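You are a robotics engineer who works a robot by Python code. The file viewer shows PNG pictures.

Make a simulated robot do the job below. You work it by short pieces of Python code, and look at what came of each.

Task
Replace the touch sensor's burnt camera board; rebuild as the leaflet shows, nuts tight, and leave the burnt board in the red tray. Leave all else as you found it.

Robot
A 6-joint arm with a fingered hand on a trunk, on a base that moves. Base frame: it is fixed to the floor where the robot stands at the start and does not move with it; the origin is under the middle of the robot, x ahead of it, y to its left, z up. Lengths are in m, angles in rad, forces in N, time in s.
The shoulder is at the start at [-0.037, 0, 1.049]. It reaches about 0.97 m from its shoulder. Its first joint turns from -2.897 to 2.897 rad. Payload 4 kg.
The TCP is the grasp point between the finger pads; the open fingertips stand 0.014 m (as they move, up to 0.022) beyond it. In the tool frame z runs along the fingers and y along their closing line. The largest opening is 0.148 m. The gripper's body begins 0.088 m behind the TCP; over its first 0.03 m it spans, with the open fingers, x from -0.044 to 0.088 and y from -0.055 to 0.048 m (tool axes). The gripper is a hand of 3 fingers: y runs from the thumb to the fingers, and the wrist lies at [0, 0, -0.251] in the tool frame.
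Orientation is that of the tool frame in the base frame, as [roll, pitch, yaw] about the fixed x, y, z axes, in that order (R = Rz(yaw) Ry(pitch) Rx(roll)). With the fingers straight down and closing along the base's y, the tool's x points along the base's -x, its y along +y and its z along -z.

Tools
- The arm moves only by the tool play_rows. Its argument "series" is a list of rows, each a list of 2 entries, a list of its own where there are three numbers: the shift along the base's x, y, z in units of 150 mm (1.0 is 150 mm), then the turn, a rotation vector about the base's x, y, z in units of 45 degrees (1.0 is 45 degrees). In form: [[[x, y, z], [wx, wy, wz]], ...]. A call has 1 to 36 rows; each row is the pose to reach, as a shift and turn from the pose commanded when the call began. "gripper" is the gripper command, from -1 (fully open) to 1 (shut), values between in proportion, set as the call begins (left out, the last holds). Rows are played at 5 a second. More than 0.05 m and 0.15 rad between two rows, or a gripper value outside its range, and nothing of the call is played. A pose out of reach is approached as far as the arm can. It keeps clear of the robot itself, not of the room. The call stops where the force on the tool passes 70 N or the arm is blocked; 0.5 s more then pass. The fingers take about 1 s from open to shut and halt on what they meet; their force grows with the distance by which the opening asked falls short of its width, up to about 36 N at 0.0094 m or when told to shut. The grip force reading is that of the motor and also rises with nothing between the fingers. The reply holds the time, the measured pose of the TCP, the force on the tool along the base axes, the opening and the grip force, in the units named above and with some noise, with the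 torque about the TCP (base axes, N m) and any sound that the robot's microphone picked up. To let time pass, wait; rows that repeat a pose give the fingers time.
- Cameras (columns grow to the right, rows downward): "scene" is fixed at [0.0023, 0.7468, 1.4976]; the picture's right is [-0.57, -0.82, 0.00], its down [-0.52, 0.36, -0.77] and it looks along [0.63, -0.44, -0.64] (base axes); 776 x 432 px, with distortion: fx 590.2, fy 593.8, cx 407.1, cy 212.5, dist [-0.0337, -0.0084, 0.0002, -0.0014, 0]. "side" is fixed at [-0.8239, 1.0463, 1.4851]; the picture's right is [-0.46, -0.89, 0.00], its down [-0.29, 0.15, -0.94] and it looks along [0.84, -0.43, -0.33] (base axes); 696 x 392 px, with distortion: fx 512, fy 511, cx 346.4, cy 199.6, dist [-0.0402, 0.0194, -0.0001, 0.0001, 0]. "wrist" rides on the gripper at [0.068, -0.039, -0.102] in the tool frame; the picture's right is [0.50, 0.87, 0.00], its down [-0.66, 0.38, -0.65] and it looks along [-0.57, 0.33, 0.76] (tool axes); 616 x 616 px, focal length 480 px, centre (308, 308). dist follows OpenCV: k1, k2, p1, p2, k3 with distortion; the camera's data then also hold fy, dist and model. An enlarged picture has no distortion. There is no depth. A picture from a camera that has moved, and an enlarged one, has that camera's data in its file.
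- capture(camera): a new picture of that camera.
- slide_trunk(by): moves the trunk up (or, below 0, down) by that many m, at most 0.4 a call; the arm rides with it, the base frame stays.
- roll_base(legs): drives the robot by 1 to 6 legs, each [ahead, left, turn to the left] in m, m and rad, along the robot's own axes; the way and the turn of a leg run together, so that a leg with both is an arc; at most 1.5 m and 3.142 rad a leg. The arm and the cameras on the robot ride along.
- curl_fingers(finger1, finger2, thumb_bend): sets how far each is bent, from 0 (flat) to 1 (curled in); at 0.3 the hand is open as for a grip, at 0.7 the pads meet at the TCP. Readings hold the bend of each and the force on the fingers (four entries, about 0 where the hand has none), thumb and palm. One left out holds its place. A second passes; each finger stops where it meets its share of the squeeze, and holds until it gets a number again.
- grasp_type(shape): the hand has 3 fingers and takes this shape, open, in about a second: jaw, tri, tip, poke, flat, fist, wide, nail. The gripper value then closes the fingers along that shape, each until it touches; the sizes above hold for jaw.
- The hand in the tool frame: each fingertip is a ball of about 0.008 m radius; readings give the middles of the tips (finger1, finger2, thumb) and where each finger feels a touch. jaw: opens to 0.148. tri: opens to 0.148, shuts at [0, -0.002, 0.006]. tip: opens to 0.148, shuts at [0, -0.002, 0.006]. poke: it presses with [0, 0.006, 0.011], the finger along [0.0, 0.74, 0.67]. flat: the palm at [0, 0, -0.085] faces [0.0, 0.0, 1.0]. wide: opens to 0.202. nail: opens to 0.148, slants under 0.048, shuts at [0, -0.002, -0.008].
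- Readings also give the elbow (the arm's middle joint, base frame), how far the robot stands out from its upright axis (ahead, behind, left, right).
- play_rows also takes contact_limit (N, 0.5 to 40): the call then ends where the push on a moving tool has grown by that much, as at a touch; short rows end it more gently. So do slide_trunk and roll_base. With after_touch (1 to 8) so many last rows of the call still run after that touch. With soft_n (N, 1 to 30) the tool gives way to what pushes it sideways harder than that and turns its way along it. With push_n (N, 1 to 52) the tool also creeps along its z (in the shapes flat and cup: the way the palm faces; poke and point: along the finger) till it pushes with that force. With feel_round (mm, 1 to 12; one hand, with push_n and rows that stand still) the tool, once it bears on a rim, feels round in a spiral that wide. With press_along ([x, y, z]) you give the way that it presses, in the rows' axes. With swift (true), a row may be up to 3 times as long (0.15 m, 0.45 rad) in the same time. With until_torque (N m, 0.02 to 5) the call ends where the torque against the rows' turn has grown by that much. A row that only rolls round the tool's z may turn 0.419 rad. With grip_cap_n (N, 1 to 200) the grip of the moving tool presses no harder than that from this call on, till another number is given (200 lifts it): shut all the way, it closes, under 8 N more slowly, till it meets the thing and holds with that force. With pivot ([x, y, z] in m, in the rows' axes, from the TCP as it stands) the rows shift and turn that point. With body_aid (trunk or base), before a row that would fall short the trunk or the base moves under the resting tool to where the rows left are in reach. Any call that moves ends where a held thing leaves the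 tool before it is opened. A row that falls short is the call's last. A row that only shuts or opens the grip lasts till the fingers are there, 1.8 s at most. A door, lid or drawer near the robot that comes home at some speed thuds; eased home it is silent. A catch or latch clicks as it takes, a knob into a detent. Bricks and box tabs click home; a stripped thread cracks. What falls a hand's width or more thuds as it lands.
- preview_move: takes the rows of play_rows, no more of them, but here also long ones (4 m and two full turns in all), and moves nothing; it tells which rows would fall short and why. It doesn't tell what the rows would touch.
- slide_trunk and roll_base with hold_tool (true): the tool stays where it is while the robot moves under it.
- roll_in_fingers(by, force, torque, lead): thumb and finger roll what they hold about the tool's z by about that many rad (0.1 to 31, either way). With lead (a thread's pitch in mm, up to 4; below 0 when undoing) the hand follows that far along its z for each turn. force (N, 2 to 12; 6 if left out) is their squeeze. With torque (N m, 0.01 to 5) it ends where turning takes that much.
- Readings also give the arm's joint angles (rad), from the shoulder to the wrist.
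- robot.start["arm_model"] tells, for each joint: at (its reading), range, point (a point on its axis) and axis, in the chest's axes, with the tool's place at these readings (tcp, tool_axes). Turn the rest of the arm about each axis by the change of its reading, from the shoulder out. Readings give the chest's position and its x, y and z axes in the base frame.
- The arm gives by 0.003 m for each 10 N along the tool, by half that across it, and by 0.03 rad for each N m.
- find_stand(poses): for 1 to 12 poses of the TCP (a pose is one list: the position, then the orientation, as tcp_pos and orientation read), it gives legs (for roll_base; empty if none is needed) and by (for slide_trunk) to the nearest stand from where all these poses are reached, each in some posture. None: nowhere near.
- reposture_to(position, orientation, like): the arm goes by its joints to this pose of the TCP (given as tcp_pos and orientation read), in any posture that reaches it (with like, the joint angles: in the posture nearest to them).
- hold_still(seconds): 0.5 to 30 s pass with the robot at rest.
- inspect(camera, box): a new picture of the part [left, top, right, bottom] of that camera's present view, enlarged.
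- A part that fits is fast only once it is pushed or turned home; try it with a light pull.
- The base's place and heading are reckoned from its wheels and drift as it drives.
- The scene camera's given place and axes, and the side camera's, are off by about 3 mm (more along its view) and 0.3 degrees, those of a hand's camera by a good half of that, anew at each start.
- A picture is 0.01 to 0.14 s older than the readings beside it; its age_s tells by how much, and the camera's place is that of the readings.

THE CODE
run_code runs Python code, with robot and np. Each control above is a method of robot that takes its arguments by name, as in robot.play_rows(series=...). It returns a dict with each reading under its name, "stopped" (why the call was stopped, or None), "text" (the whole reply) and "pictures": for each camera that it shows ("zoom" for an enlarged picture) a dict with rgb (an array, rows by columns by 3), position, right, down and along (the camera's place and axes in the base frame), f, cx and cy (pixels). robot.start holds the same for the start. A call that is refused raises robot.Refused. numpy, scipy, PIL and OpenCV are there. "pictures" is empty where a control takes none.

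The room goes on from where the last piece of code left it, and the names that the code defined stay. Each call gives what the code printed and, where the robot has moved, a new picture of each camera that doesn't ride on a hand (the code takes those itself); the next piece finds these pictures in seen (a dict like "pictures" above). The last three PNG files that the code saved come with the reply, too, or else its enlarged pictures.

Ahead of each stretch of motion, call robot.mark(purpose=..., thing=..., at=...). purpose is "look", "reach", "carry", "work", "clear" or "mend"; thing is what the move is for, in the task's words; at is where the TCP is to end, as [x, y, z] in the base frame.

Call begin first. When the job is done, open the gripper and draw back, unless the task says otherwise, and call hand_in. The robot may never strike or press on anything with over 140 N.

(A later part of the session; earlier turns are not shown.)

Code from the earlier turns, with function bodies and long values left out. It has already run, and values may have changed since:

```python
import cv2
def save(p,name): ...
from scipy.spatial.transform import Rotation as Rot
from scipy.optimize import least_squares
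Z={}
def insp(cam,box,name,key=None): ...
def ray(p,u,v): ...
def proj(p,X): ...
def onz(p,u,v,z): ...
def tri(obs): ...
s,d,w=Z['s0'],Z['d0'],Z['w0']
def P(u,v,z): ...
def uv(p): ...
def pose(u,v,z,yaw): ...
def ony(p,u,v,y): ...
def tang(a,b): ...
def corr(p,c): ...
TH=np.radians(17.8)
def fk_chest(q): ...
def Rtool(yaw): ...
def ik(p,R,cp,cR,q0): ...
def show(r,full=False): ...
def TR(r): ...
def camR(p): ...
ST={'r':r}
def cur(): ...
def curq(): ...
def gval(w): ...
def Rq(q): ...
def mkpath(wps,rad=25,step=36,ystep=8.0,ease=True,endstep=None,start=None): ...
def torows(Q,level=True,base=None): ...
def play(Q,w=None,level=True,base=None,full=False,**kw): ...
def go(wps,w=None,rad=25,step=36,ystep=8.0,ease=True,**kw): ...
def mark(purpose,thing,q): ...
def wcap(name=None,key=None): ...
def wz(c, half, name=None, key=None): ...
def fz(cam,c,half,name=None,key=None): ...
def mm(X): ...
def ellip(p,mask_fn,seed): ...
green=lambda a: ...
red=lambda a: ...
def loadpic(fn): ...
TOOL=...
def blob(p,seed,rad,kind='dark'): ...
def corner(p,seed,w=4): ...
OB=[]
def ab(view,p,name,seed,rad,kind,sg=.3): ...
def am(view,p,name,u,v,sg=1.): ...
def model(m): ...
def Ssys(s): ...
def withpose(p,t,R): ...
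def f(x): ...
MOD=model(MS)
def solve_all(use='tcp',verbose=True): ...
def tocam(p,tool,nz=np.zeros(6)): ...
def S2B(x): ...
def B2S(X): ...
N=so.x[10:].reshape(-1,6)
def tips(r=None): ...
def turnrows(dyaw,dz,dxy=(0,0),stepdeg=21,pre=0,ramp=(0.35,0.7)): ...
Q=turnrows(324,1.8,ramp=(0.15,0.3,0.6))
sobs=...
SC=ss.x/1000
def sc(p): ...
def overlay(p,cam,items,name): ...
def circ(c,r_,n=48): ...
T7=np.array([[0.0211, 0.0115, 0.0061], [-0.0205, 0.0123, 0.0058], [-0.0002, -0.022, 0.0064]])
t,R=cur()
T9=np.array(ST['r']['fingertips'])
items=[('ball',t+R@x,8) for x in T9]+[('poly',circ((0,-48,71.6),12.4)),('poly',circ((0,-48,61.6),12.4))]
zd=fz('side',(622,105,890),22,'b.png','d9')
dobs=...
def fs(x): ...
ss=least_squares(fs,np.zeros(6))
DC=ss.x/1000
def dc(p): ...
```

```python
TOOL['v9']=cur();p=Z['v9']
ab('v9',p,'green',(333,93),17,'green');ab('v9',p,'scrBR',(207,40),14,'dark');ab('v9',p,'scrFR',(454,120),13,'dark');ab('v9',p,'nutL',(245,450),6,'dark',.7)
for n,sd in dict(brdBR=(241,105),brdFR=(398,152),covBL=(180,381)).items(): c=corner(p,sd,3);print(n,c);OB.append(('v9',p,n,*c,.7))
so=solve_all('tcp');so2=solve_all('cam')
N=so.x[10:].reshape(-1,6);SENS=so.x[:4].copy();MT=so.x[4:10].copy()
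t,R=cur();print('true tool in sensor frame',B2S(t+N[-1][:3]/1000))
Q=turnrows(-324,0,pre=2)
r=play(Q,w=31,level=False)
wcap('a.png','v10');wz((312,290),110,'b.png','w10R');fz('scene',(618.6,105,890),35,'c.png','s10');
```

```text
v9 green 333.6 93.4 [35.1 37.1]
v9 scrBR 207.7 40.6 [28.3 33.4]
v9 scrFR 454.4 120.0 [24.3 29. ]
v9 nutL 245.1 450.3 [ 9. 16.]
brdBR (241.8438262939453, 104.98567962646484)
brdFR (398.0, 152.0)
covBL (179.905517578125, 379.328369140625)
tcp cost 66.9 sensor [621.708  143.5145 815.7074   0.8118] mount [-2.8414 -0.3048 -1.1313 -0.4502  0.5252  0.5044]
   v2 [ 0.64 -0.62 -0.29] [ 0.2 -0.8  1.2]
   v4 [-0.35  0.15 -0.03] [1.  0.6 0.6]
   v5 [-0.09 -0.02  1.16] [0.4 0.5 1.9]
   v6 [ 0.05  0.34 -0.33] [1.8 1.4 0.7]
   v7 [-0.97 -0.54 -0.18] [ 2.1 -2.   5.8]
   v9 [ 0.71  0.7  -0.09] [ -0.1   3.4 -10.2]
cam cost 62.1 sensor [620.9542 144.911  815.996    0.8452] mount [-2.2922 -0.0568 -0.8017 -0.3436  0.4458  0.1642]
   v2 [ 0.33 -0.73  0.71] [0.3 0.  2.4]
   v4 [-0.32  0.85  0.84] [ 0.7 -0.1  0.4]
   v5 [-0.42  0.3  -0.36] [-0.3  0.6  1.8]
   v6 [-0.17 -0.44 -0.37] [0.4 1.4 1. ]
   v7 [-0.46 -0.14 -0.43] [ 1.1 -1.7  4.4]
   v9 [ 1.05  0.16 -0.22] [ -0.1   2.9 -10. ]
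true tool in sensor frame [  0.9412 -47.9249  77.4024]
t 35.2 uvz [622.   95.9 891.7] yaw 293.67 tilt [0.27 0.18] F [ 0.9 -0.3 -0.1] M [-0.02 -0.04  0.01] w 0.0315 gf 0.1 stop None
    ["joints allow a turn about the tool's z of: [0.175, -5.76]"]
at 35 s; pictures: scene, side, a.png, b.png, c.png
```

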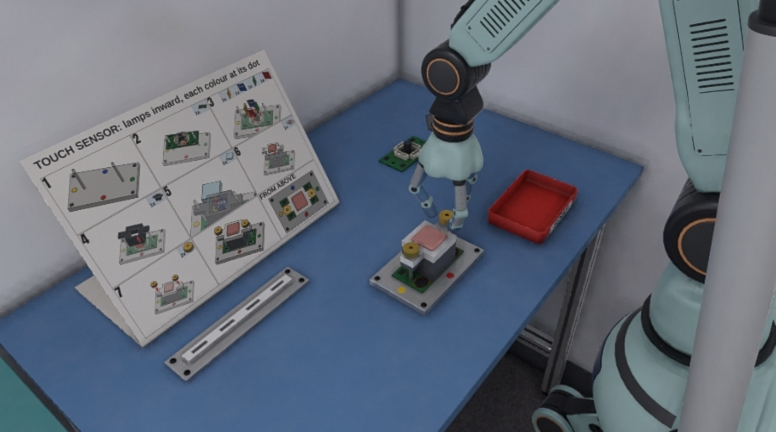

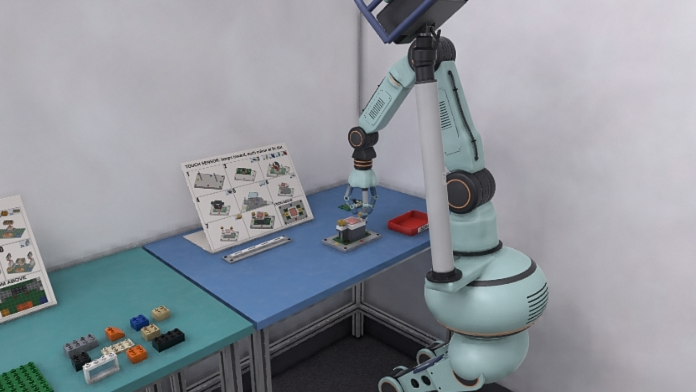

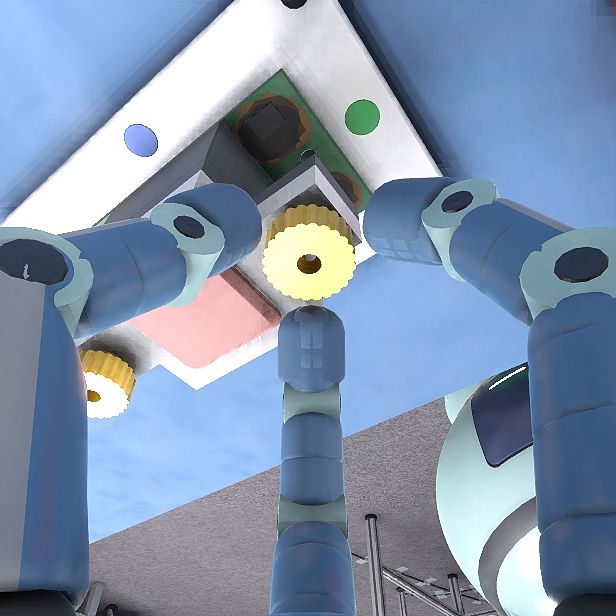

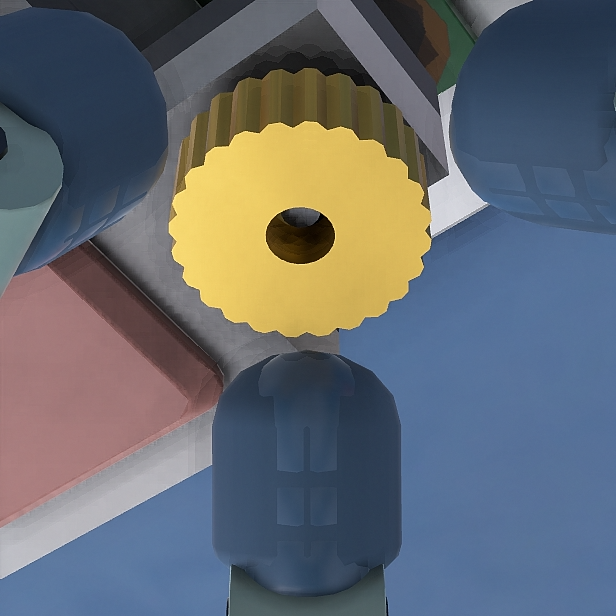

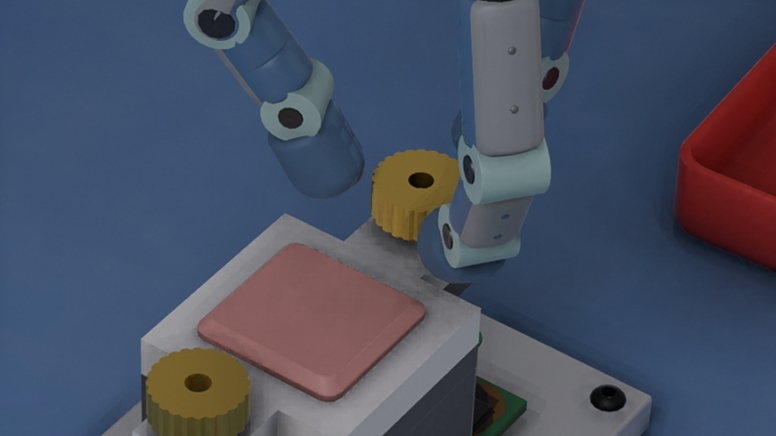

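```python
FEAT={'red':('red',7.2),'green':('green',7.2),'blue':('blue',7.2),'yellow':('yellow',7.2),'scrFL':('dark',4.8),'scrFR':('dark',4.8),'scrBL':('dark',4.8),'scrBR':('dark',4.8)}
def detect(p,tool,verbose=False):
    cam=tocam(p,tool);out=[]
    for n,(kind,rad) in FEAT.items():
        X=S2B(MOD[n]);
        if (X-cam['position'])@cam['along']<0.03: continue
        c=proj(cam,X);ring=proj(cam,np.array(circ(MOD[n],rad,24)))
        if ring.min()<3 or ring.max()>613: continue
        e=cv2.fitEllipse(ring.astype(np.float32));R_=max(e[1])/2
        try: u,v,sz=blob(p,c,R_,kind)
        except Exception: continue
        ratio=np.sort(sz)/np.sort(e[1])
        ok=(abs(ratio[1]-1)<.07 and abs(ratio[0]-1)<(.05 if kind!='dark' else .15) and np.hypot(u-c[0],v-c[1])<10)
        if verbose: print(n,np.round([u-c[0],v-c[1]],1),ratio.round(2),ok)
        if ok: out.append((p,n,u,v,.25 if kind!='dark' else .4))
    return out
def locate(p=None,extra=(),verbose=False,key=None):
    p=p or ST['w'];tool=p['tool'];ob=detect(p,tool,verbose)+list(extra)
    def f(nz):
        r=list(nz/[1.,1,1,3,3,7])
        for pp,n,u,v,sg in ob: r+=list((proj(tocam(pp,tool,nz),S2B(MOD[n] if isinstance(n,str) else n))-[u,v])/sg)
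        return np.array(r)
    so=least_squares(f,np.zeros(6),loss='soft_l1',f_scale=2.);nz=so.x;ST['nz']=nz
    t,R=tool;tt=t+nz[:3]/1000;RR=Rot.from_rotvec(nz[3:]/1000).as_matrix()@R
    yaw=(np.degrees(np.arctan2(RR[1,0],RR[0,0])-TH)-SENS[3]+80)%360-80
    print('located by',[o[1] for o in ob],'tool in sensor frame',B2S(tt).round(2),'yaw %.2f'%yaw,'tilt',np.degrees(uv(RR[:,2])[:2]).round(2),'err',uv(nz[:3]).round(2),'res',np.abs(so.fun[6:]).max().round(1) if ob else None)
    if key:
        TOOL[key]=tool
        for o in ob: OB.append((key,)+tuple(o))
    ST['true']=(tt,RR)
    return np.r_[B2S(tt),yaw]
def nutheight(side,guess):
    v0=-48 if side=='R' else 48
    z=fz('scene',mm(S2B([0,v0,75])),18,'n.png');c=sc(z);px=proj(c,S2B([0,v0,71.6+guess]))
    u,v,sz=blob(z,px,3.25*z['f']/930,'dark')
    hs=np.linspace(-2,20,221);pp=proj(c,S2B([[0,v0,71.6+h] for h in hs]));i=np.argmin(np.abs(pp[:,1]-v))
    print('nut',side,'risen %.2f'%hs[i],'side px %.1f'%(u-pp[i,0]),sz);return hs[i]
x=locate(Z['v10'],verbose=True);nutheight('R',1);nutheight('L',0)
```

```text
green [-2.6  2.3] [0.88 0.87] False
blue [-2.9  0.9] [0.86 0.87] False
yellow [-5.  -5.9] [2.03 2.13] False
located by [] tool in sensor frame [ -0.38 -47.57  75.99] yaw -67.14 tilt [0.27 0.18] err [0. 0. 0.] res None
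nut R risen 1.00 side px -2.5 [31.8 50.4]
nut L risen -0.40 side px -5.6 [27.2 54.7]
at 35 s; pictures: n.png
```

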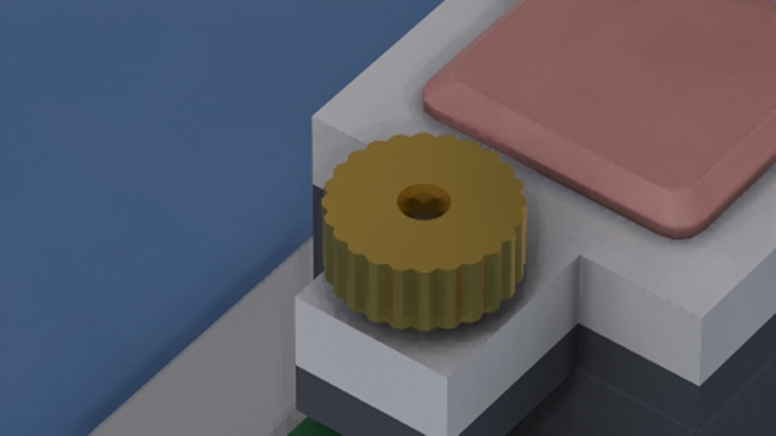

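```python
for k in('red','green','blue','yellow'): FEAT[k]=(k,6.3)
def calfixed():
    global SC,DC
    for nm,obs in(('s',sobs),('d',dobs)):
        def fs(x):
            r=[]
            for p,n,u,v in obs: r+=list(proj(corr(p,x/1000),S2B(MOD[n] if isinstance(n,str) else n))-[u+.5,v+.5])
            return np.r_[r,x[:3]/15,x[3:]/np.array([4,4,15])]
        x=least_squares(fs,np.zeros(6)).x/1000
        if nm=='s': SC=x
        else: DC=x
calfixed();print(SENS,MT)
x=locate(Z['v10'],verbose=True);locate(Z['v9'],verbose=True);nutheight('R',1);nutheight('L',0)
```

```text
[621.708  143.5145 815.7074   0.8118] [-2.8414 -0.3048 -1.1313 -0.4502  0.5252  0.5044]
green [-2.6  2.3] [1.   0.99] True
blue [-2.9  0.9] [0.99 0.99] True
yellow [-5.6 -5.6] [1.88 1.9 ] False
located by ['green', 'blue'] tool in sensor frame [ -0.54 -48.7   75.57] yaw -66.80 tilt [0.27 0.16] err [-0.15 -1.14 -0.42] res 0.2
red [3.  7.2] [0.96 1.59] False
green [ 1.1 -1.3] [1.01 1.01] True
blue [2.4 0.9] [0.97 0.98] True
scrFR [ 2.3 -3.2] [1.03 1.02] True
scrBL [4.7 1.6] [0.97 0.95] True
scrBR [0.1 0.2] [1.02 1.01] True
located by ['green', 'blue', 'scrFR', 'scrBL', 'scrBR'] tool in sensor frame [  0.7  -47.95  77.08] yaw 256.61 tilt [ 0.36 -0.41] err [ 0.47  0.67 -0.41] res 1.1
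nut R risen 1.10 side px -1.1 [31.8 50.4]
nut L risen -0.40 side px -2.5 [26.9 53.8]
at 35 s; pictures: n.png
```

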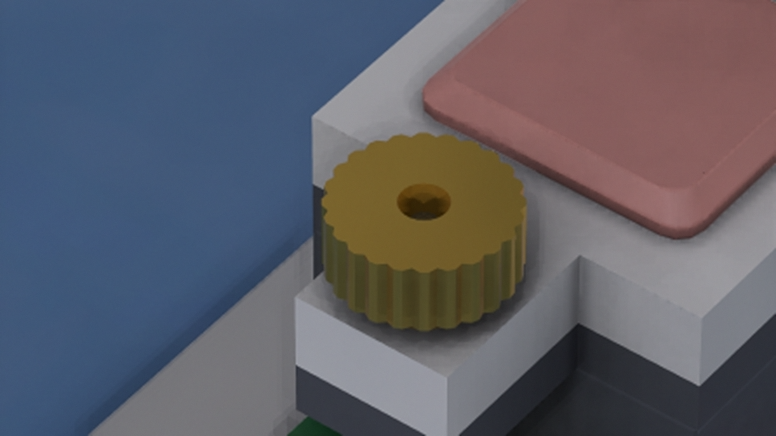

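```python
mark('work','right nut: undo it',(622.3,95.8,888))
q=curq();tg=q+[0.5,0.7,-4.3,0]
r=play([q+(tg-q)*.7,tg,tg,tg],w=19.5,grip_cap_n=9);tips();wcap();locate();wz((312,290),110,'a.png')
r=play(turnrows(324,0.7),level=False);tips();wcap();locate();wz((312,290),110,'b.png');fz('side',(622,105,890),22,'c.png');
```

```text
t 36.4 uvz [623.  97. 887.] yaw 293.79 tilt [-0.11 -0.11] F [-0.6 -0.9 -0.4] M [-0.02  0.03 -0.01] w 0.0253 gf 5.7 stop None
    ['touch: [[0.011, 0.0062, 0.006], [-0.0102, 0.007, 0.0042], [0.0016, -0.0121, 0.005]]', "joints allow a turn about the tool's z of: [0.175, -5.76]"]
tips [[16.1, 10.3, 4.4], [-16.2, 8.9, 4.3], [-0.2, -17.4, 4.6]] centre [0.33 0.94] in uv [-0.73 -0.68] r 18.34 forces [5.1, 3.6, 0.1, 0.0, 3.9, 0.0] touch [[0.011, 0.0062, 0.006], [-0.0102, 0.007, 0.0042], [0.0016, -0.0121, 0.005]]
located by ['green', 'blue'] tool in sensor frame [ -0.14 -47.42  71.25] yaw -66.92 tilt [-0.14 -0.14] err [-0.74 -0.9  -0.04] res 0.0
t 40.4 uvz [622.2  96.7 887.9] yaw 257.80 tilt [-0.25 -0.18] F [ 0.5 -1.3 -0.6] M [-0.02  0.03 -0.02] w 0.0239 gf 6.4 stop None
    ['touch: [[0.0107, 0.006, 0.0058], [-0.0098, 0.0069, 0.0049], [0.0009, -0.0126, 0.0057]]', "joints allow a turn about the tool's z of: [5.76, -0.175]"]
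tips [[15.7, 9.7, 4.6], [-14.4, 8.6, 4.8], [-0.2, -17.4, 4.6]] centre [0.98 0.12] in uv [-0.33 -0.93] r 17.56 forces [5.2, 3.4, 0.1, 0.0, 4.7, 0.1] touch [[0.0107, 0.006, 0.0058], [-0.0098, 0.0069, 0.0049], [0.0009, -0.0126, 0.0057]]
located by ['green', 'scrFR', 'scrBL', 'scrBR'] tool in sensor frame [ -0.23 -46.93  72.  ] yaw 256.69 tilt [-0.24 -0.17] err [-0.02 -0.16 -0.19] res 0.5
at 40 s; pictures: scene, side, a.png, b.png, c.png
```

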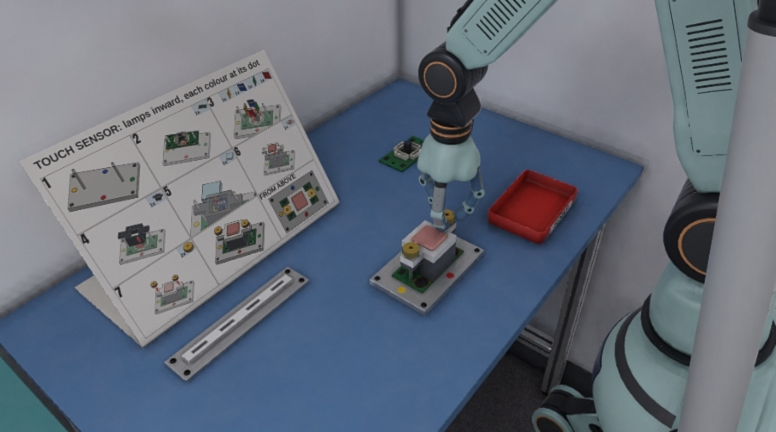

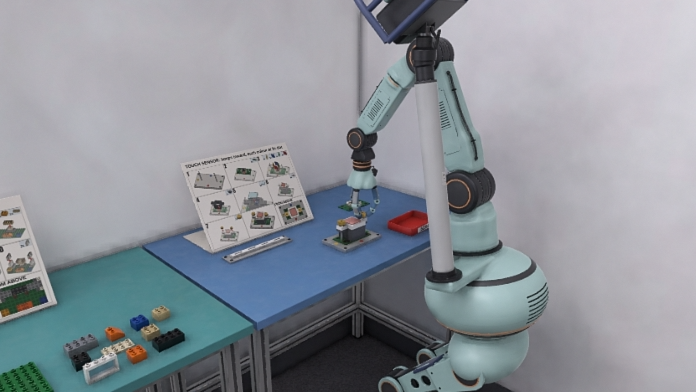

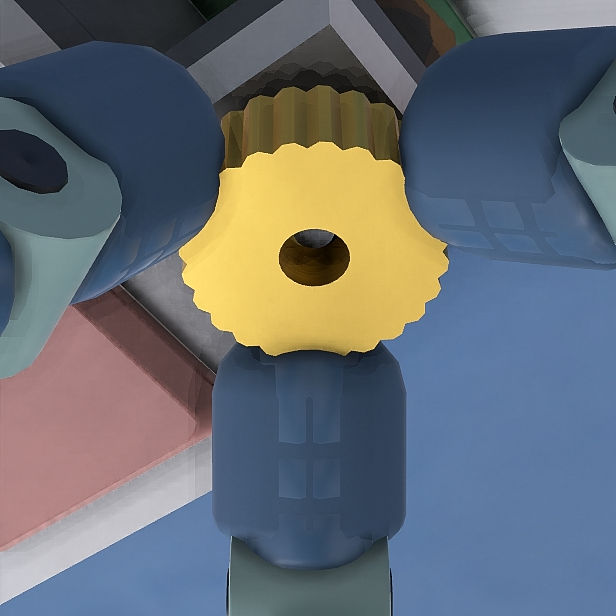

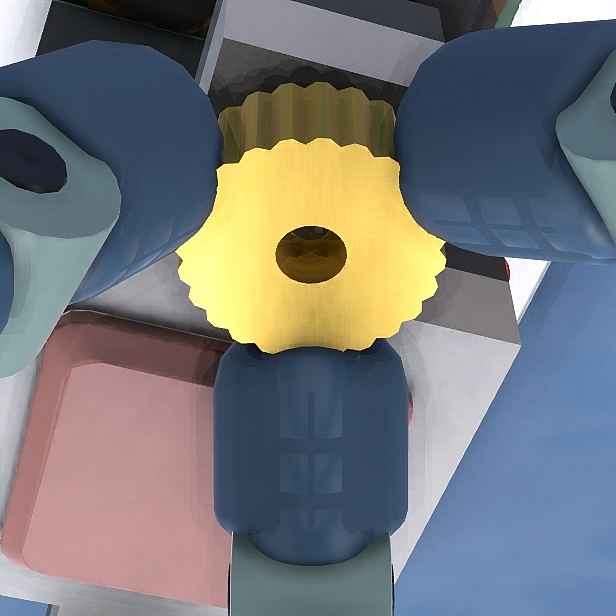

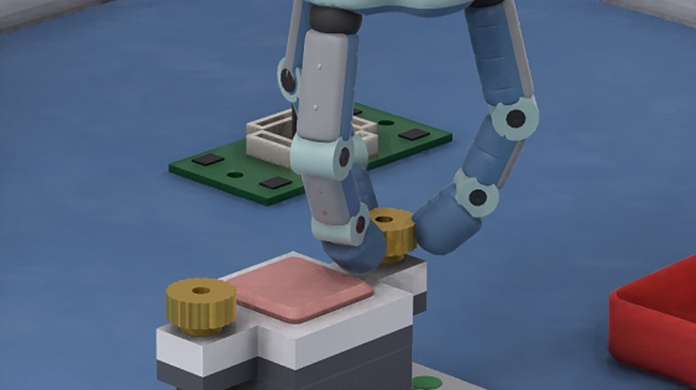

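```python
def nuthole(name=None):
    z=wz((312,280),60,name);a=z['rgb'].astype(np.float32)
    g=cv2.GaussianBlur(a[...,0]+a[...,1],(0,0),1.2)
    top=np.percentile(g[200:420,200:420],75)
    yel=((g>top*.72)&(a[...,0]-a[...,2]>35)).astype(np.uint8)
    yel=cv2.morphologyEx(yel,cv2.MORPH_OPEN,np.ones((5,5),np.uint8))
    n,lab,st,ce=cv2.connectedComponentsWithStats(1-yel)
    c=[i for i in range(1,n) if 6000<st[i,4]<16000]
    i=min(c,key=lambda i:np.hypot(*(ce[i]-308)))
    cs,_=cv2.findContours((lab==i).astype(np.uint8),cv2.RETR_EXTERNAL,cv2.CHAIN_APPROX_NONE);e=cv2.fitEllipse(max(cs,key=len))
    return z,e[0][0]+.5,e[0][1]+.5,np.round(e[1],1)
def nutz(v0,name=None):
    z,u,v,sz=nuthole(name);cam=tocam(z,z['tool'],ST['nz'])
    hs=np.arange(-3,25,.02);pp=proj(cam,S2B([[0,v0,71.6+h] for h in hs]));i=np.argmin(np.abs(pp[:,1]-v))
    print('   nut risen %.2f'%hs[i],'side %.2f mm'%((u-pp[i,0])*125/z['f']),'px',np.round([u,v],1),sz);return hs[i]
h=nutz(-48)
def undo_cycle(v0,h,x,y0=-66,y1=258):
    q=curq();d=np.array([0-x[0],v0-x[1],70.4+h-x[2]]);d[:2]*=.6
    Q=turnrows(y0-q[3],d[2],d[:2],pre=1);fr=np.linspace(0,1,len(Q));Q[:,2]+=1.5*np.sin(np.pi*fr)**.5*(h<3)
    play(Q,w=28,level=False)
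    q=curq();Q=turnrows(y1-q[3],1.6,pre=3)
    r=play(Q,w=19.5,level=False);tips();wcap();x=locate();h=nutz(v0,'a.png')
    return h,x
x=locate()
h,x=undo_cycle(-48,h,x)
```

```text
nut risen 1.76 side -0.17 mm px [313.9 261.8] [106.3 130.3]
located by ['green', 'scrFR', 'scrBL', 'scrBR'] tool in sensor frame [ -0.23 -46.93  72.  ] yaw 256.69 tilt [-0.24 -0.17] err [-0.02 -0.16 -0.19] res 0.5
t 44.8 uvz [622.3  97.4 889.4] yaw 294.13 tilt [ 0.35 -0.41] F [ 0.8  0.1 -0.7] M [-0.04 -0.01 -0.02] w 0.028 gf 0.0 stop None
    ["joints allow a turn about the tool's z of: [0.175, -5.76]"]
t 49.8 uvz [622.4  97.5 889.9] yaw 258.20 tilt [-0.18 -0.43] F [-0.8  0.7  0.6] M [-0.01 -0.01 -0.03] w 0.0225 gf 8.8 stop None
    ['touch: [[0.0108, 0.0054, 0.0049], [-0.0093, 0.0063, 0.0052], [0.0014, -0.0121, 0.0044]]', "joints allow a turn about the tool's z of: [5.76, -0.175]"]
tips [[16.5, 8.8, 5.9], [-14.6, 8.5, 4.9], [-0.2, -16.4, 5.3]] centre [1.02 0.92] in uv [-1.11 -0.81] r 17.37 forces [8.1, 7.4, 0.0, 0.0, 5.9, 0.1] touch [[0.0108, 0.0054, 0.0049], [-0.0093, 0.0063, 0.0052], [0.0014, -0.0121, 0.0044]]
located by ['green', 'scrFR', 'scrBL', 'scrBR'] tool in sensor frame [  0.4  -47.45  73.15] yaw 256.61 tilt [-0.19 -0.5 ] err [ 0.38 -1.42 -1.04] res 0.5
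   nut risen 2.70 side -0.11 mm px [323.8 269.8] [105.9 129.8]
at 50 s; pictures: scene, side, a.png
```

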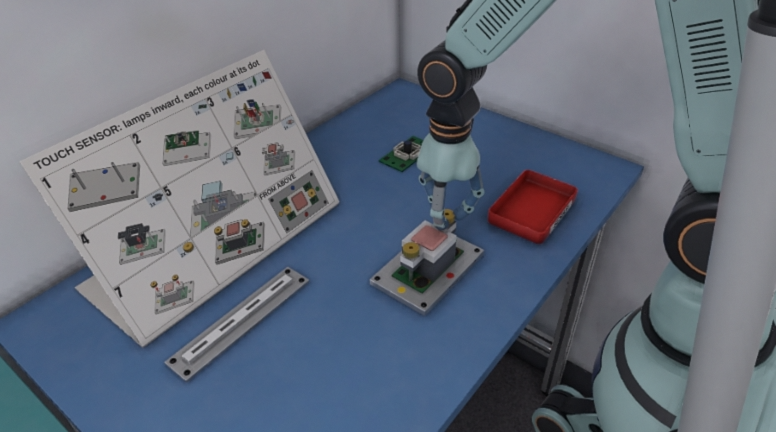

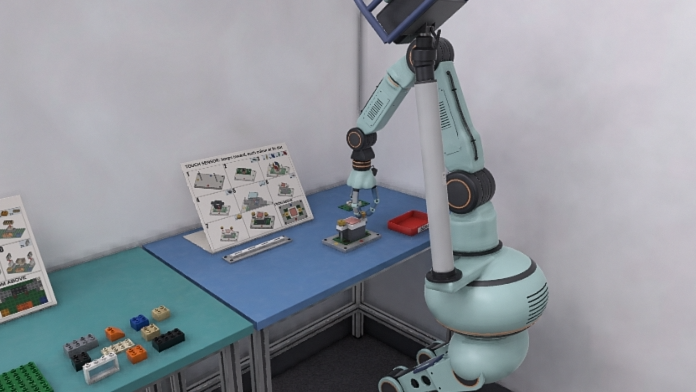

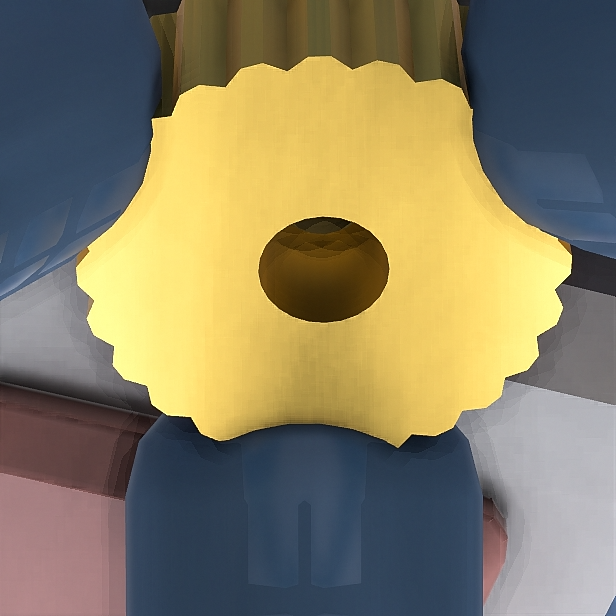

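```python
def undo_cycle(v0,h,x,y0=-66,y1=258,extra=1.9):
    q=curq();d=np.array([0-x[0],v0-x[1],70.4+h-x[2]]);d[:2]*=.6
    Q=turnrows(y0-q[3],d[2],d[:2],pre=1);fr=np.linspace(0,1,len(Q));Q[:,2]+=1.5*np.abs(np.sin(np.pi*fr))**.5*(h<3)
    play(Q,w=28,level=False)
    q=curq();Q=turnrows(y1-q[3],extra,pre=3)
    r=play(Q,w=19.5,level=False,grip_cap_n=7);tips();wcap();x=locate();h=nutz(v0,'a.png')
    return h,x
h0=h;h,x=undo_cycle(-48,h,x);print('rise',h-h0)
```

```text
t 54.5 uvz [622.8  96.2 889.3] yaw 293.67 tilt [ 0.03 -0.3 ] F [-0.6 -0.6  0. ] M [0.   0.01 0.01] w 0.0275 gf 0.0 stop None
    ["joints allow a turn about the tool's z of: [0.175, -5.76]"]
t 59.7 uvz [623.   96.2 890.7] yaw 257.98 tilt [-0.15 -0.26] F [ 0.8  0.5 -2.5] M [ 0.04 -0.02  0.02] w 0.0217 gf 7.0 stop None
    ['touch: [[0.011, 0.0072, 0.005], [-0.0096, 0.0059, 0.0061], [-0.0005, -0.012, 0.0053]]', "joints allow a turn about the tool's z of: [5.76, -0.175]"]
tips [[15.7, 9.0, 5.1], [-14.9, 8.6, 6.7], [-0.5, -18.3, 5.8]] centre [ 0.52 -0.45] in uv [ 0.33 -0.6 ] r 17.88 forces [5.1, 5.5, 0.0, 0.0, 5.1, 0.0] touch [[0.011, 0.0072, 0.005], [-0.0096, 0.0059, 0.0061], [-0.0005, -0.012, 0.0053]]
located by ['green', 'scrFR', 'scrBL', 'scrBR'] tool in sensor frame [ -0.02 -48.03  74.91] yaw 257.37 tilt [-0.16 -0.23] err [-0.68 -0.75 -0.08] res 0.4
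   nut risen 3.78 side 0.00 mm px [314.7 268.9] [105.  128.6]
rise 1.0800000000000018
at 60 s; pictures: scene, side, a.png
```

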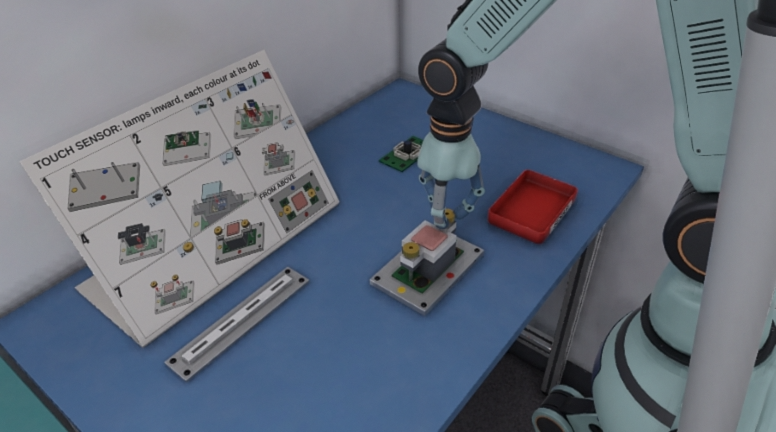

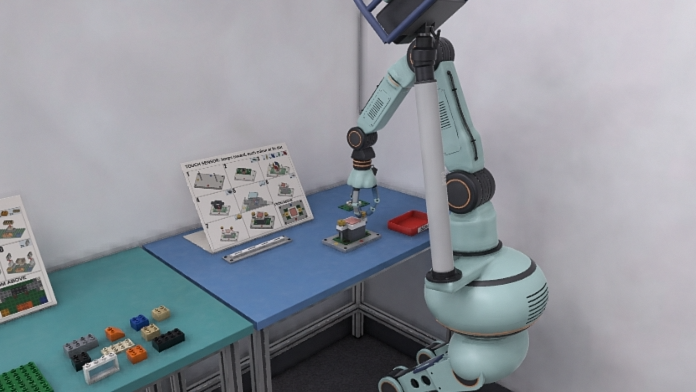

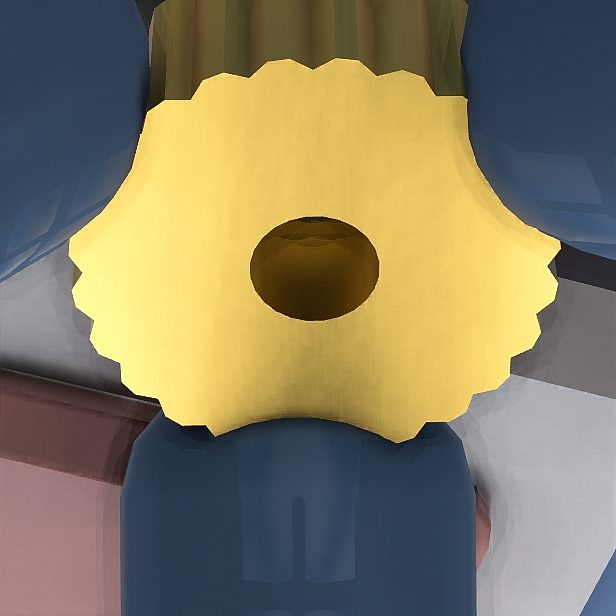

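```python
h0=h;h,x=undo_cycle(-48,h,x,extra=2.1);print('rise',h-h0)
```

```text
t 64.3 uvz [623.3  96.  890.9] yaw 294.24 tilt [ 0.23 -0.02] F [ 0.7 -0.   0.7] M [ 0.02  0.02 -0.01] w 0.0283 gf 0.0 stop None
    ["joints allow a turn about the tool's z of: [0.175, -5.76]"]
t 69.3 uvz [623.1  97.6 892.9] yaw 258.32 tilt [-0.04 -0.34] F [ 0.9 -2.6 -0.4] M [ 0.02 -0.02  0.03] w 0.0238 gf 7.2 stop None
    ['touch: [[0.0099, 0.007, 0.005], [-0.0114, 0.0061, 0.005], [-0.0013, -0.0121, 0.0052]]', "joints allow a turn about the tool's z of: [5.76, -0.175]"]
tips [[15.6, 8.3, 5.3], [-16.1, 8.7, 5.1], [0.6, -17.8, 4.8]] centre [-0.36  0.11] in uv [-0.04  0.37] r 17.94 forces [6.0, 5.3, 0.0, 0.0, 5.7, 0.0] touch [[0.0099, 0.007, 0.005], [-0.0114, 0.0061, 0.005], [-0.0013, -0.0121, 0.0052]]
located by ['green', 'scrFR', 'scrBL', 'scrBR'] tool in sensor frame [ -0.17 -48.04  76.96] yaw 256.77 tilt [-0.06 -0.36] err [-0.84 -2.13 -0.24] res 0.4
   nut risen 6.62 side -0.24 mm px [307.3 277.5] [104.3 129.1]
rise 2.8400000000000016
at 69 s; pictures: scene, side, a.png
```

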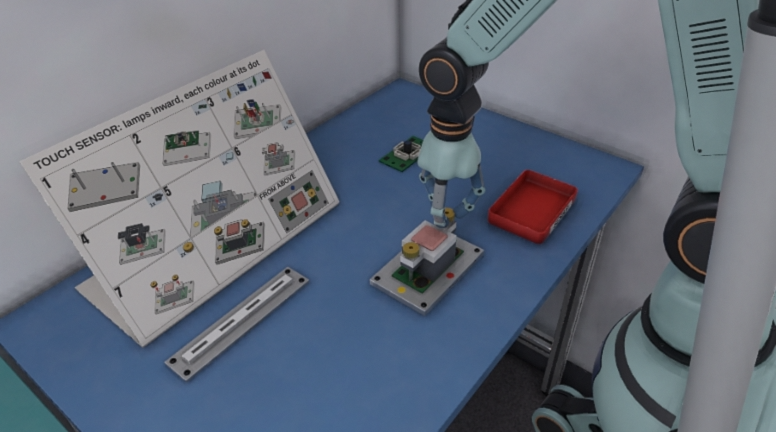

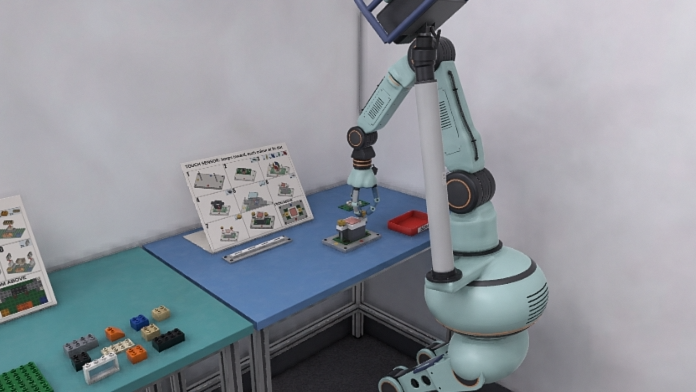

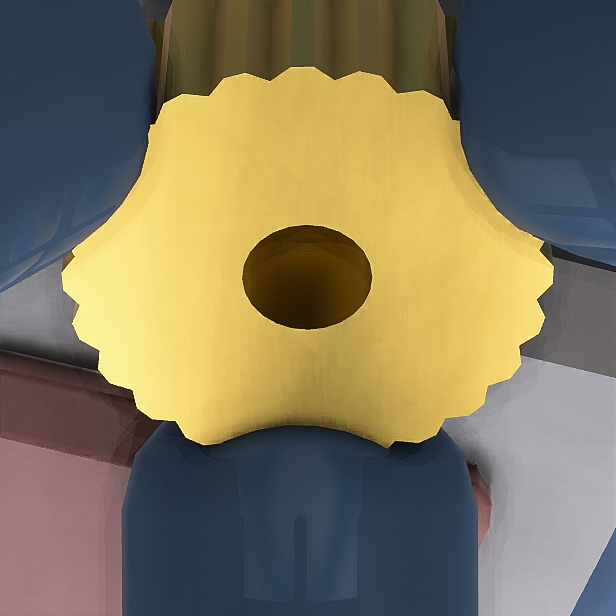

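```python
q=curq();PN_R=np.array([725,80,820.])
mark('carry','right nut: set it aside on the table',PN_R)
Q1=np.array([q+[0,0,dz,0] for dz in (2,6,12)])
Q2=mkpath([(q[0],q[1],915,250),(PN_R[0],PN_R[1],905,170),(PN_R[0],PN_R[1],827,120)],rad=30,step=22,ystep=8.3,start=Q1[-1])
r=play(np.r_[Q1,Q2]);tips()
wcap('a.png');locate();fz('side',(725,80,825),22,'c.png');
```

```text
t 74.1 uvz [724.8  80.3 827.4] yaw 119.54 tilt [-0.06  0.03] F [ 0.5 -0.9 -0.7] M [ 0.04 -0.02  0.  ] w 0.0229 gf 6.8 stop None
    ['touch: [[0.0104, 0.0074, 0.0045], [-0.0113, 0.007, 0.0056], [0.0, -0.0114, 0.005]]', "joints allow a turn about the tool's z of: [3.491, -2.443]"]
tips [[15.6, 8.3, 5.3], [-16.6, 10.1, 6.5], [-0.3, -16.8, 5.1]] centre [-0.95  1.2 ] in uv [ 1.51 -0.23] r 18.01 forces [5.1, 6.3, 0.0, 0.2, 4.8, 0.1] touch [[0.0104, 0.0074, 0.0045], [-0.0113, 0.007, 0.0056], [0.0, -0.0114, 0.005]]
located by ['scrBR'] tool in sensor frame [101.46 -64.74  11.65] yaw 118.71 tilt [-0.06  0.03] err [-0.76 -0.05 -0.04] res 0.0
at 74 s; pictures: scene, side, a.png, c.png
```

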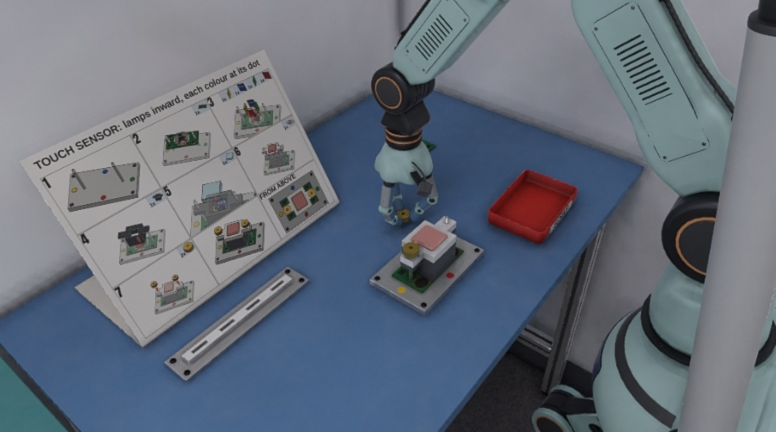

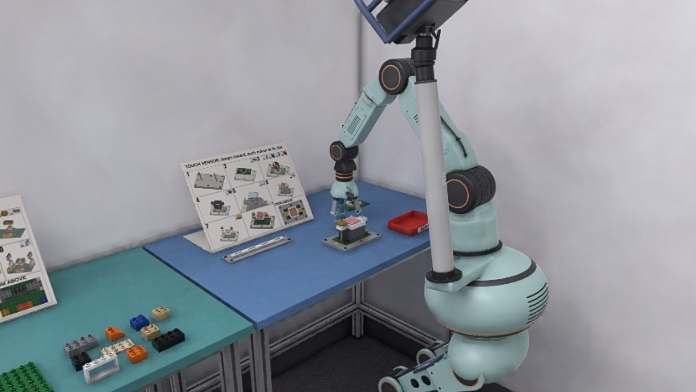

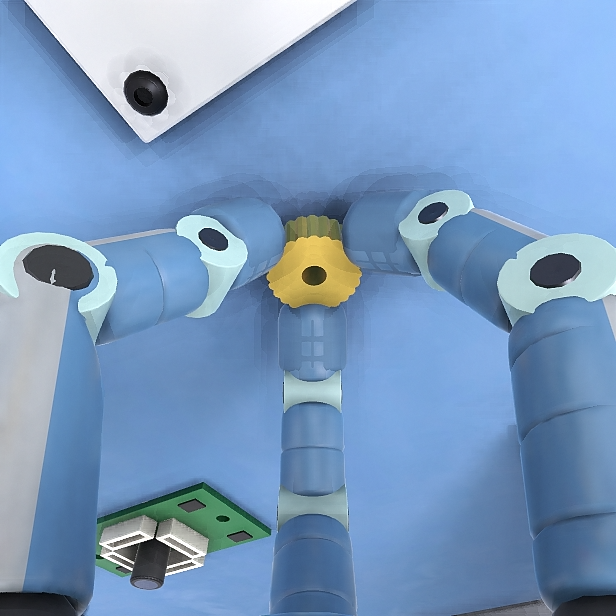

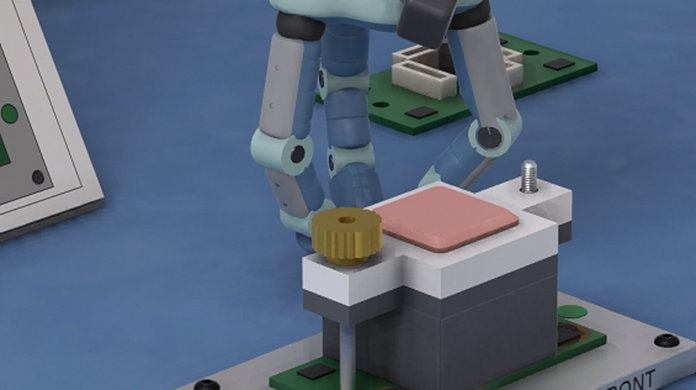

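```python
q=curq()
r=play([q+[0,0,-dz,0] for dz in (3,5.5,7,8,9,10,11)],level=False,contact_limit=2.5);tips()
wcap('a.png');locate();fz('scene',(725,80,815),25,'c.png');
```

```text
t 76.1 uvz [722.8  78.8 818.5] yaw 119.88 tilt [-0.03  0.12] F [-0.7  0.8  0.6] M [ 0.    0.01 -0.02] w 0.0233 gf 7.3 stop stopped in row 7: the force on the tool changed by as much as was asked; the commanded pose now lies on the row's line, as far along as the tool got
    ['touch: [[0.0098, 0.008, 0.0048], [-0.0117, 0.0061, 0.0047], [-0.0018, -0.0116, 0.0055]]', "joints allow a turn about the tool's z of: [3.491, -2.443]", "stopped in row 7: the force on the tool changed by as much as was asked; the commanded pose now lies on the row's line, as far along as the tool got"]
tips [[14.8, 8.7, 4.3], [-16.8, 9.5, 4.9], [-0.3, -16.8, 5.1]] centre [-1.21  0.96] in uv [ 1.43 -0.57] r 17.78 forces [5.8, 6.9, 0.0, 0.0, 4.8, 0.0] touch [[0.0098, 0.008, 0.0048], [-0.0117, 0.0061, 0.0047], [-0.0018, -0.0116, 0.0055]]
located by ['scrBR'] tool in sensor frame [101.05 -65.59   2.66] yaw 119.02 tilt [-0.02  0.12] err [ 0.88  0.54 -0.14] res 0.1
at 76 s; pictures: scene, side, a.png, c.png
```

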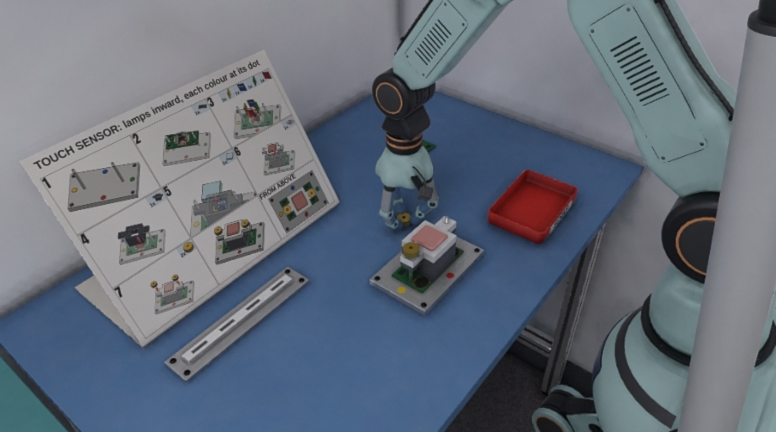

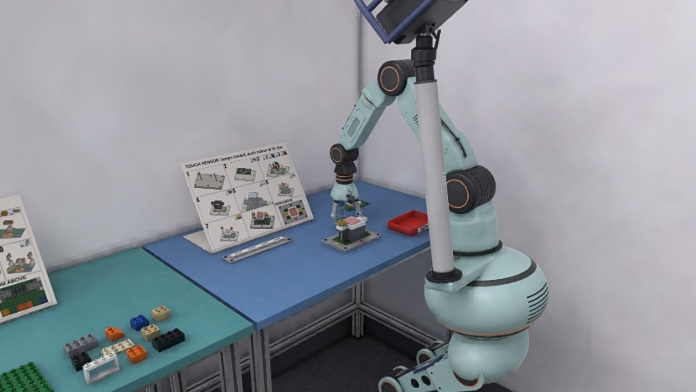

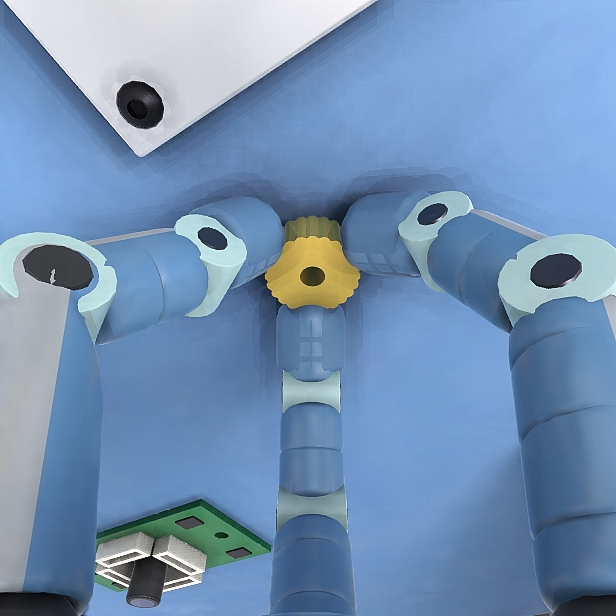

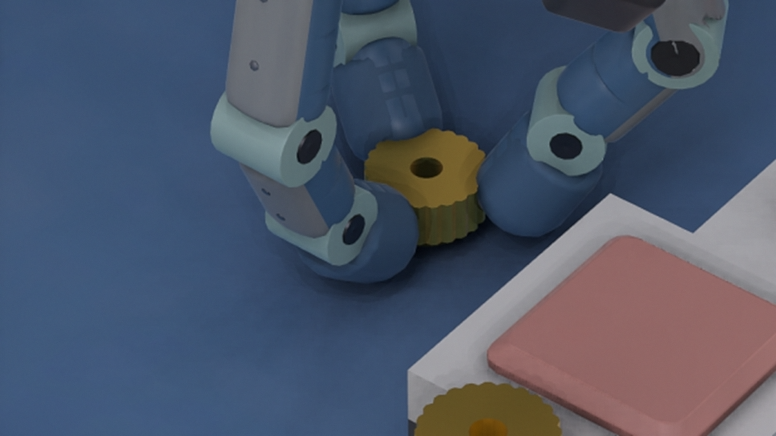

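```python
PARK={'nutR':B2S(ST['true'][0])}
def toUV(xs): # sensor frame (x,y,z,yaw) -> u,v,z,yaw
    return np.r_[uv(S2B(xs[:3]))*1000,xs[3]+SENS[3]]
def here():
    tt,RR=ST['true'];y=(np.degrees(np.arctan2(RR[1,0],RR[0,0])-TH)+80)%360-80
    return np.r_[uv(tt)*1000,y]
def playabs(Q,w=None,start=None,**kw):
    # rows from the hand's true place (found by the camera, or carried on from it)
    q0=here() if start is None else np.array(start,float);Q=np.array(Q,float)
    r=play(Q,w,level=False,base=q0,**kw)
    if r['stopped'] or 'push_n' in kw or 'soft_n' in kw: ST['true']=cur()
    else: ST['true']=(P(*(Q[-1,:3]/1000)),Rtool(Q[-1,3]))
    return r
def goabs(wps,w=None,rad=25,step=30,ystep=8.3,pre=(),post=(),**kw):
    pre=[np.array(x,float) for x in pre]
    Q=mkpath(wps,rad,step,ystep,start=pre[-1] if pre else here())
    Q=np.array(pre+list(Q)+[np.array(x,float) for x in post])
    return playabs(Q,w,**kw)
q=here();tg=toUV([0,48,74,-31])
mark('reach','left nut',tg)
r=goabs([(q[0],q[1],900,95),(tg[0],tg[1],925,0),tg],w=31,rad=45,step=24,pre=[q,q+[0,0,1,0],q+[0,0,6,0]])
wcap('a.png');x=locate(verbose=True);fz('scene',tg[:3],35,'c.png');
```

```text
t 81.8 uvz [620.8 190.2 888.2] yaw 329.42 tilt [-0.15 -0.15] F [ 1.1 -0.4 -0.2] M [ 0.01 -0.   -0.02] w 0.0301 gf 0.1 stop None
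    ["joints allow a turn about the tool's z of: [0.524, -5.411]"]
red [0.8 0.1] [2.26 2.2 ] False
yellow [-3.3  1.2] [1.   1.01] True
scrFL [0.3 4.2] [0.49 0.91] False
scrFR [-5.3 10.3] [1.65 1.56] False
scrBL [-3.9  2.1] [1. 1.] True
located by ['yellow', 'scrBL'] tool in sensor frame [ 0.26 45.44 72.73] yaw -31.42 tilt [-0.14 -0.19] err [ 0.55 -1.29  0.24] res 0.3
at 82 s; pictures: scene, side, a.png, c.png
```

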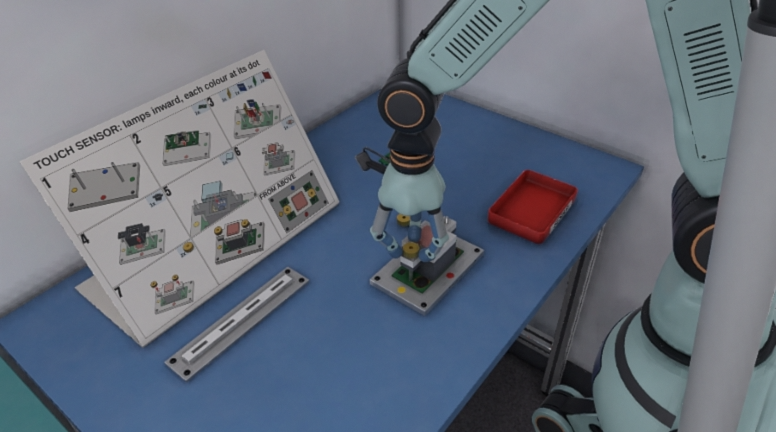

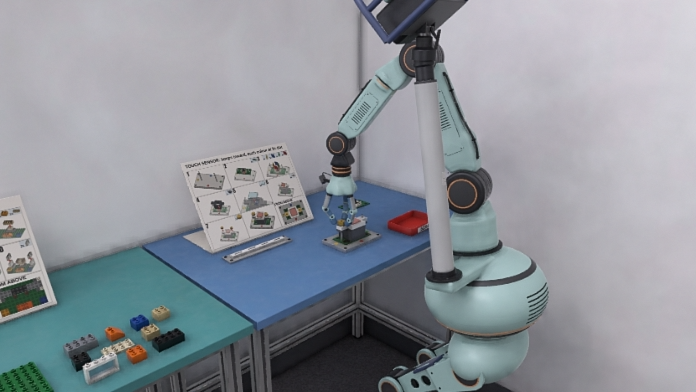

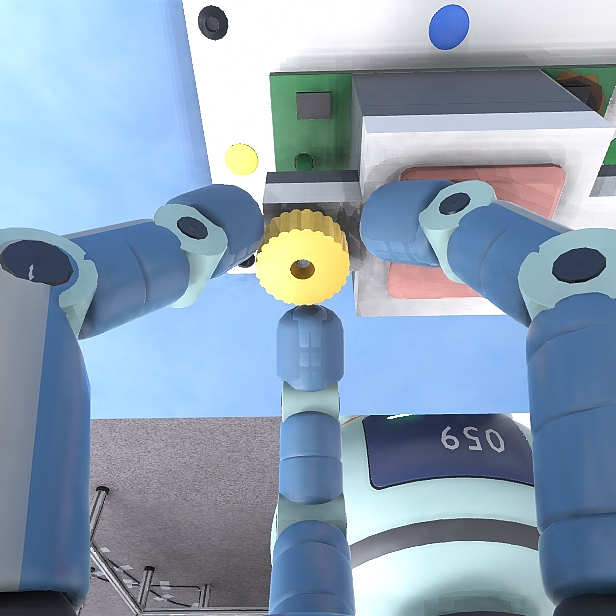

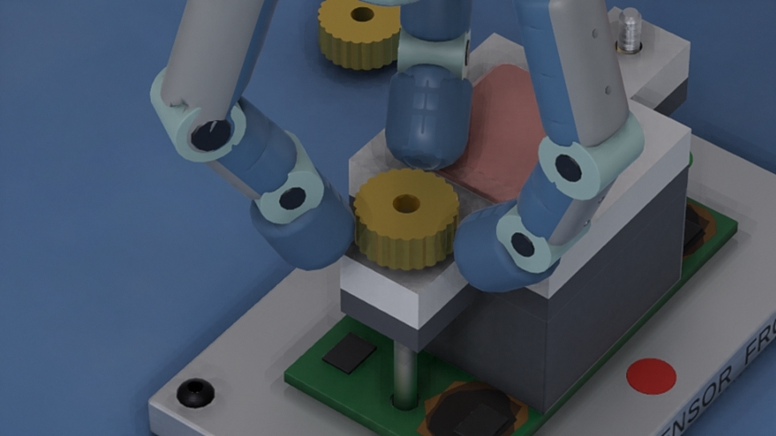

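```python
q=here();tg=toUV([0,48,70.8,q[3]-SENS[3]])
mark('work','left nut: undo it',tg)
r=playabs([q+(tg-q)*.8,tg,tg,tg],w=17,grip_cap_n=11);tips();wcap();x=locate()
d=np.array([0-x[0],48-x[1]])*.6
r=play(turnrows(258-curq()[3],0.4,d,ramp=(0.15,0.3,0.6)),level=False);tips();wcap('b.png');x=locate();h=nutz(48,'a.png')
```

```text
t 82.9 uvz [621.5 192.4 886.2] yaw 329.54 tilt [-0.17 -0.07] F [-0.2 -0.5  0.4] M [-0.03  0.03 -0.04] w 0.02 gf 7.6 stop None
    ['mean force: [-0.02, -0.81, -0.38]', 'touch: [[0.0112, 0.0056, 0.0049], [-0.0114, 0.007, 0.0046], [0.0009, -0.0108, 0.0044]]', "joints allow a turn about the tool's z of: [0.524, -5.411]"]
tips [[13.4, 9.0, 5.7], [-14.6, 7.0, 4.9], [-0.3, -15.1, 4.8]] centre [-0.08  0.72] in uv [-0.43 -0.58] r 15.82 forces [7.6, 5.9, 0.0, 0.1, 5.6, 0.0] touch [[0.0112, 0.0056, 0.0049], [-0.0114, 0.007, 0.0046], [0.0009, -0.0108, 0.0044]]
located by ['blue', 'yellow', 'scrBL'] tool in sensor frame [ 0.25 48.38 70.84] yaw -31.32 tilt [-0.18 -0.08] err [-0.2  -0.53  0.35] res 0.4
t 86.8 uvz [618.9 194.3 887.2] yaw 257.80 tilt [0.21 0.01] F [-2.5  6.  -0.3] M [ 0.04 -0.08 -0.31] w 0.0187 gf 7.8 stop None
    ['touch: [[0.0047, 0.0098, 0.0027], [-0.0084, 0.0026, 0.0038], [-0.0001, -0.0138, 0.0071]]', "joints allow a turn about the tool's z of: [5.411, -0.349]"]
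tips [[5.3, 15.3, 3.5], [-13.5, 6.5, 4.1], [0.0, -18.9, 6.7]] centre [ 1.78 -1.67] in uv [ 1.25 -2.09] r 17.33 forces [16.1, 5.3, 0.0, 0.0, 13.6, 0.0] touch [[0.0047, 0.0098, 0.0027], [-0.0084, 0.0026, 0.0038], [-0.0001, -0.0138, 0.0071]]
located by ['scrBL'] tool in sensor frame [-1.53 50.29 71.27] yaw 256.89 tilt [ 0.23 -0.01] err [ 0.55 -0.52 -0.22] res 0.1
   nut risen -0.32 side -0.09 mm px [298.2 221.8] [106.8 130.5]
at 87 s; pictures: scene, side, b.png, a.png
```

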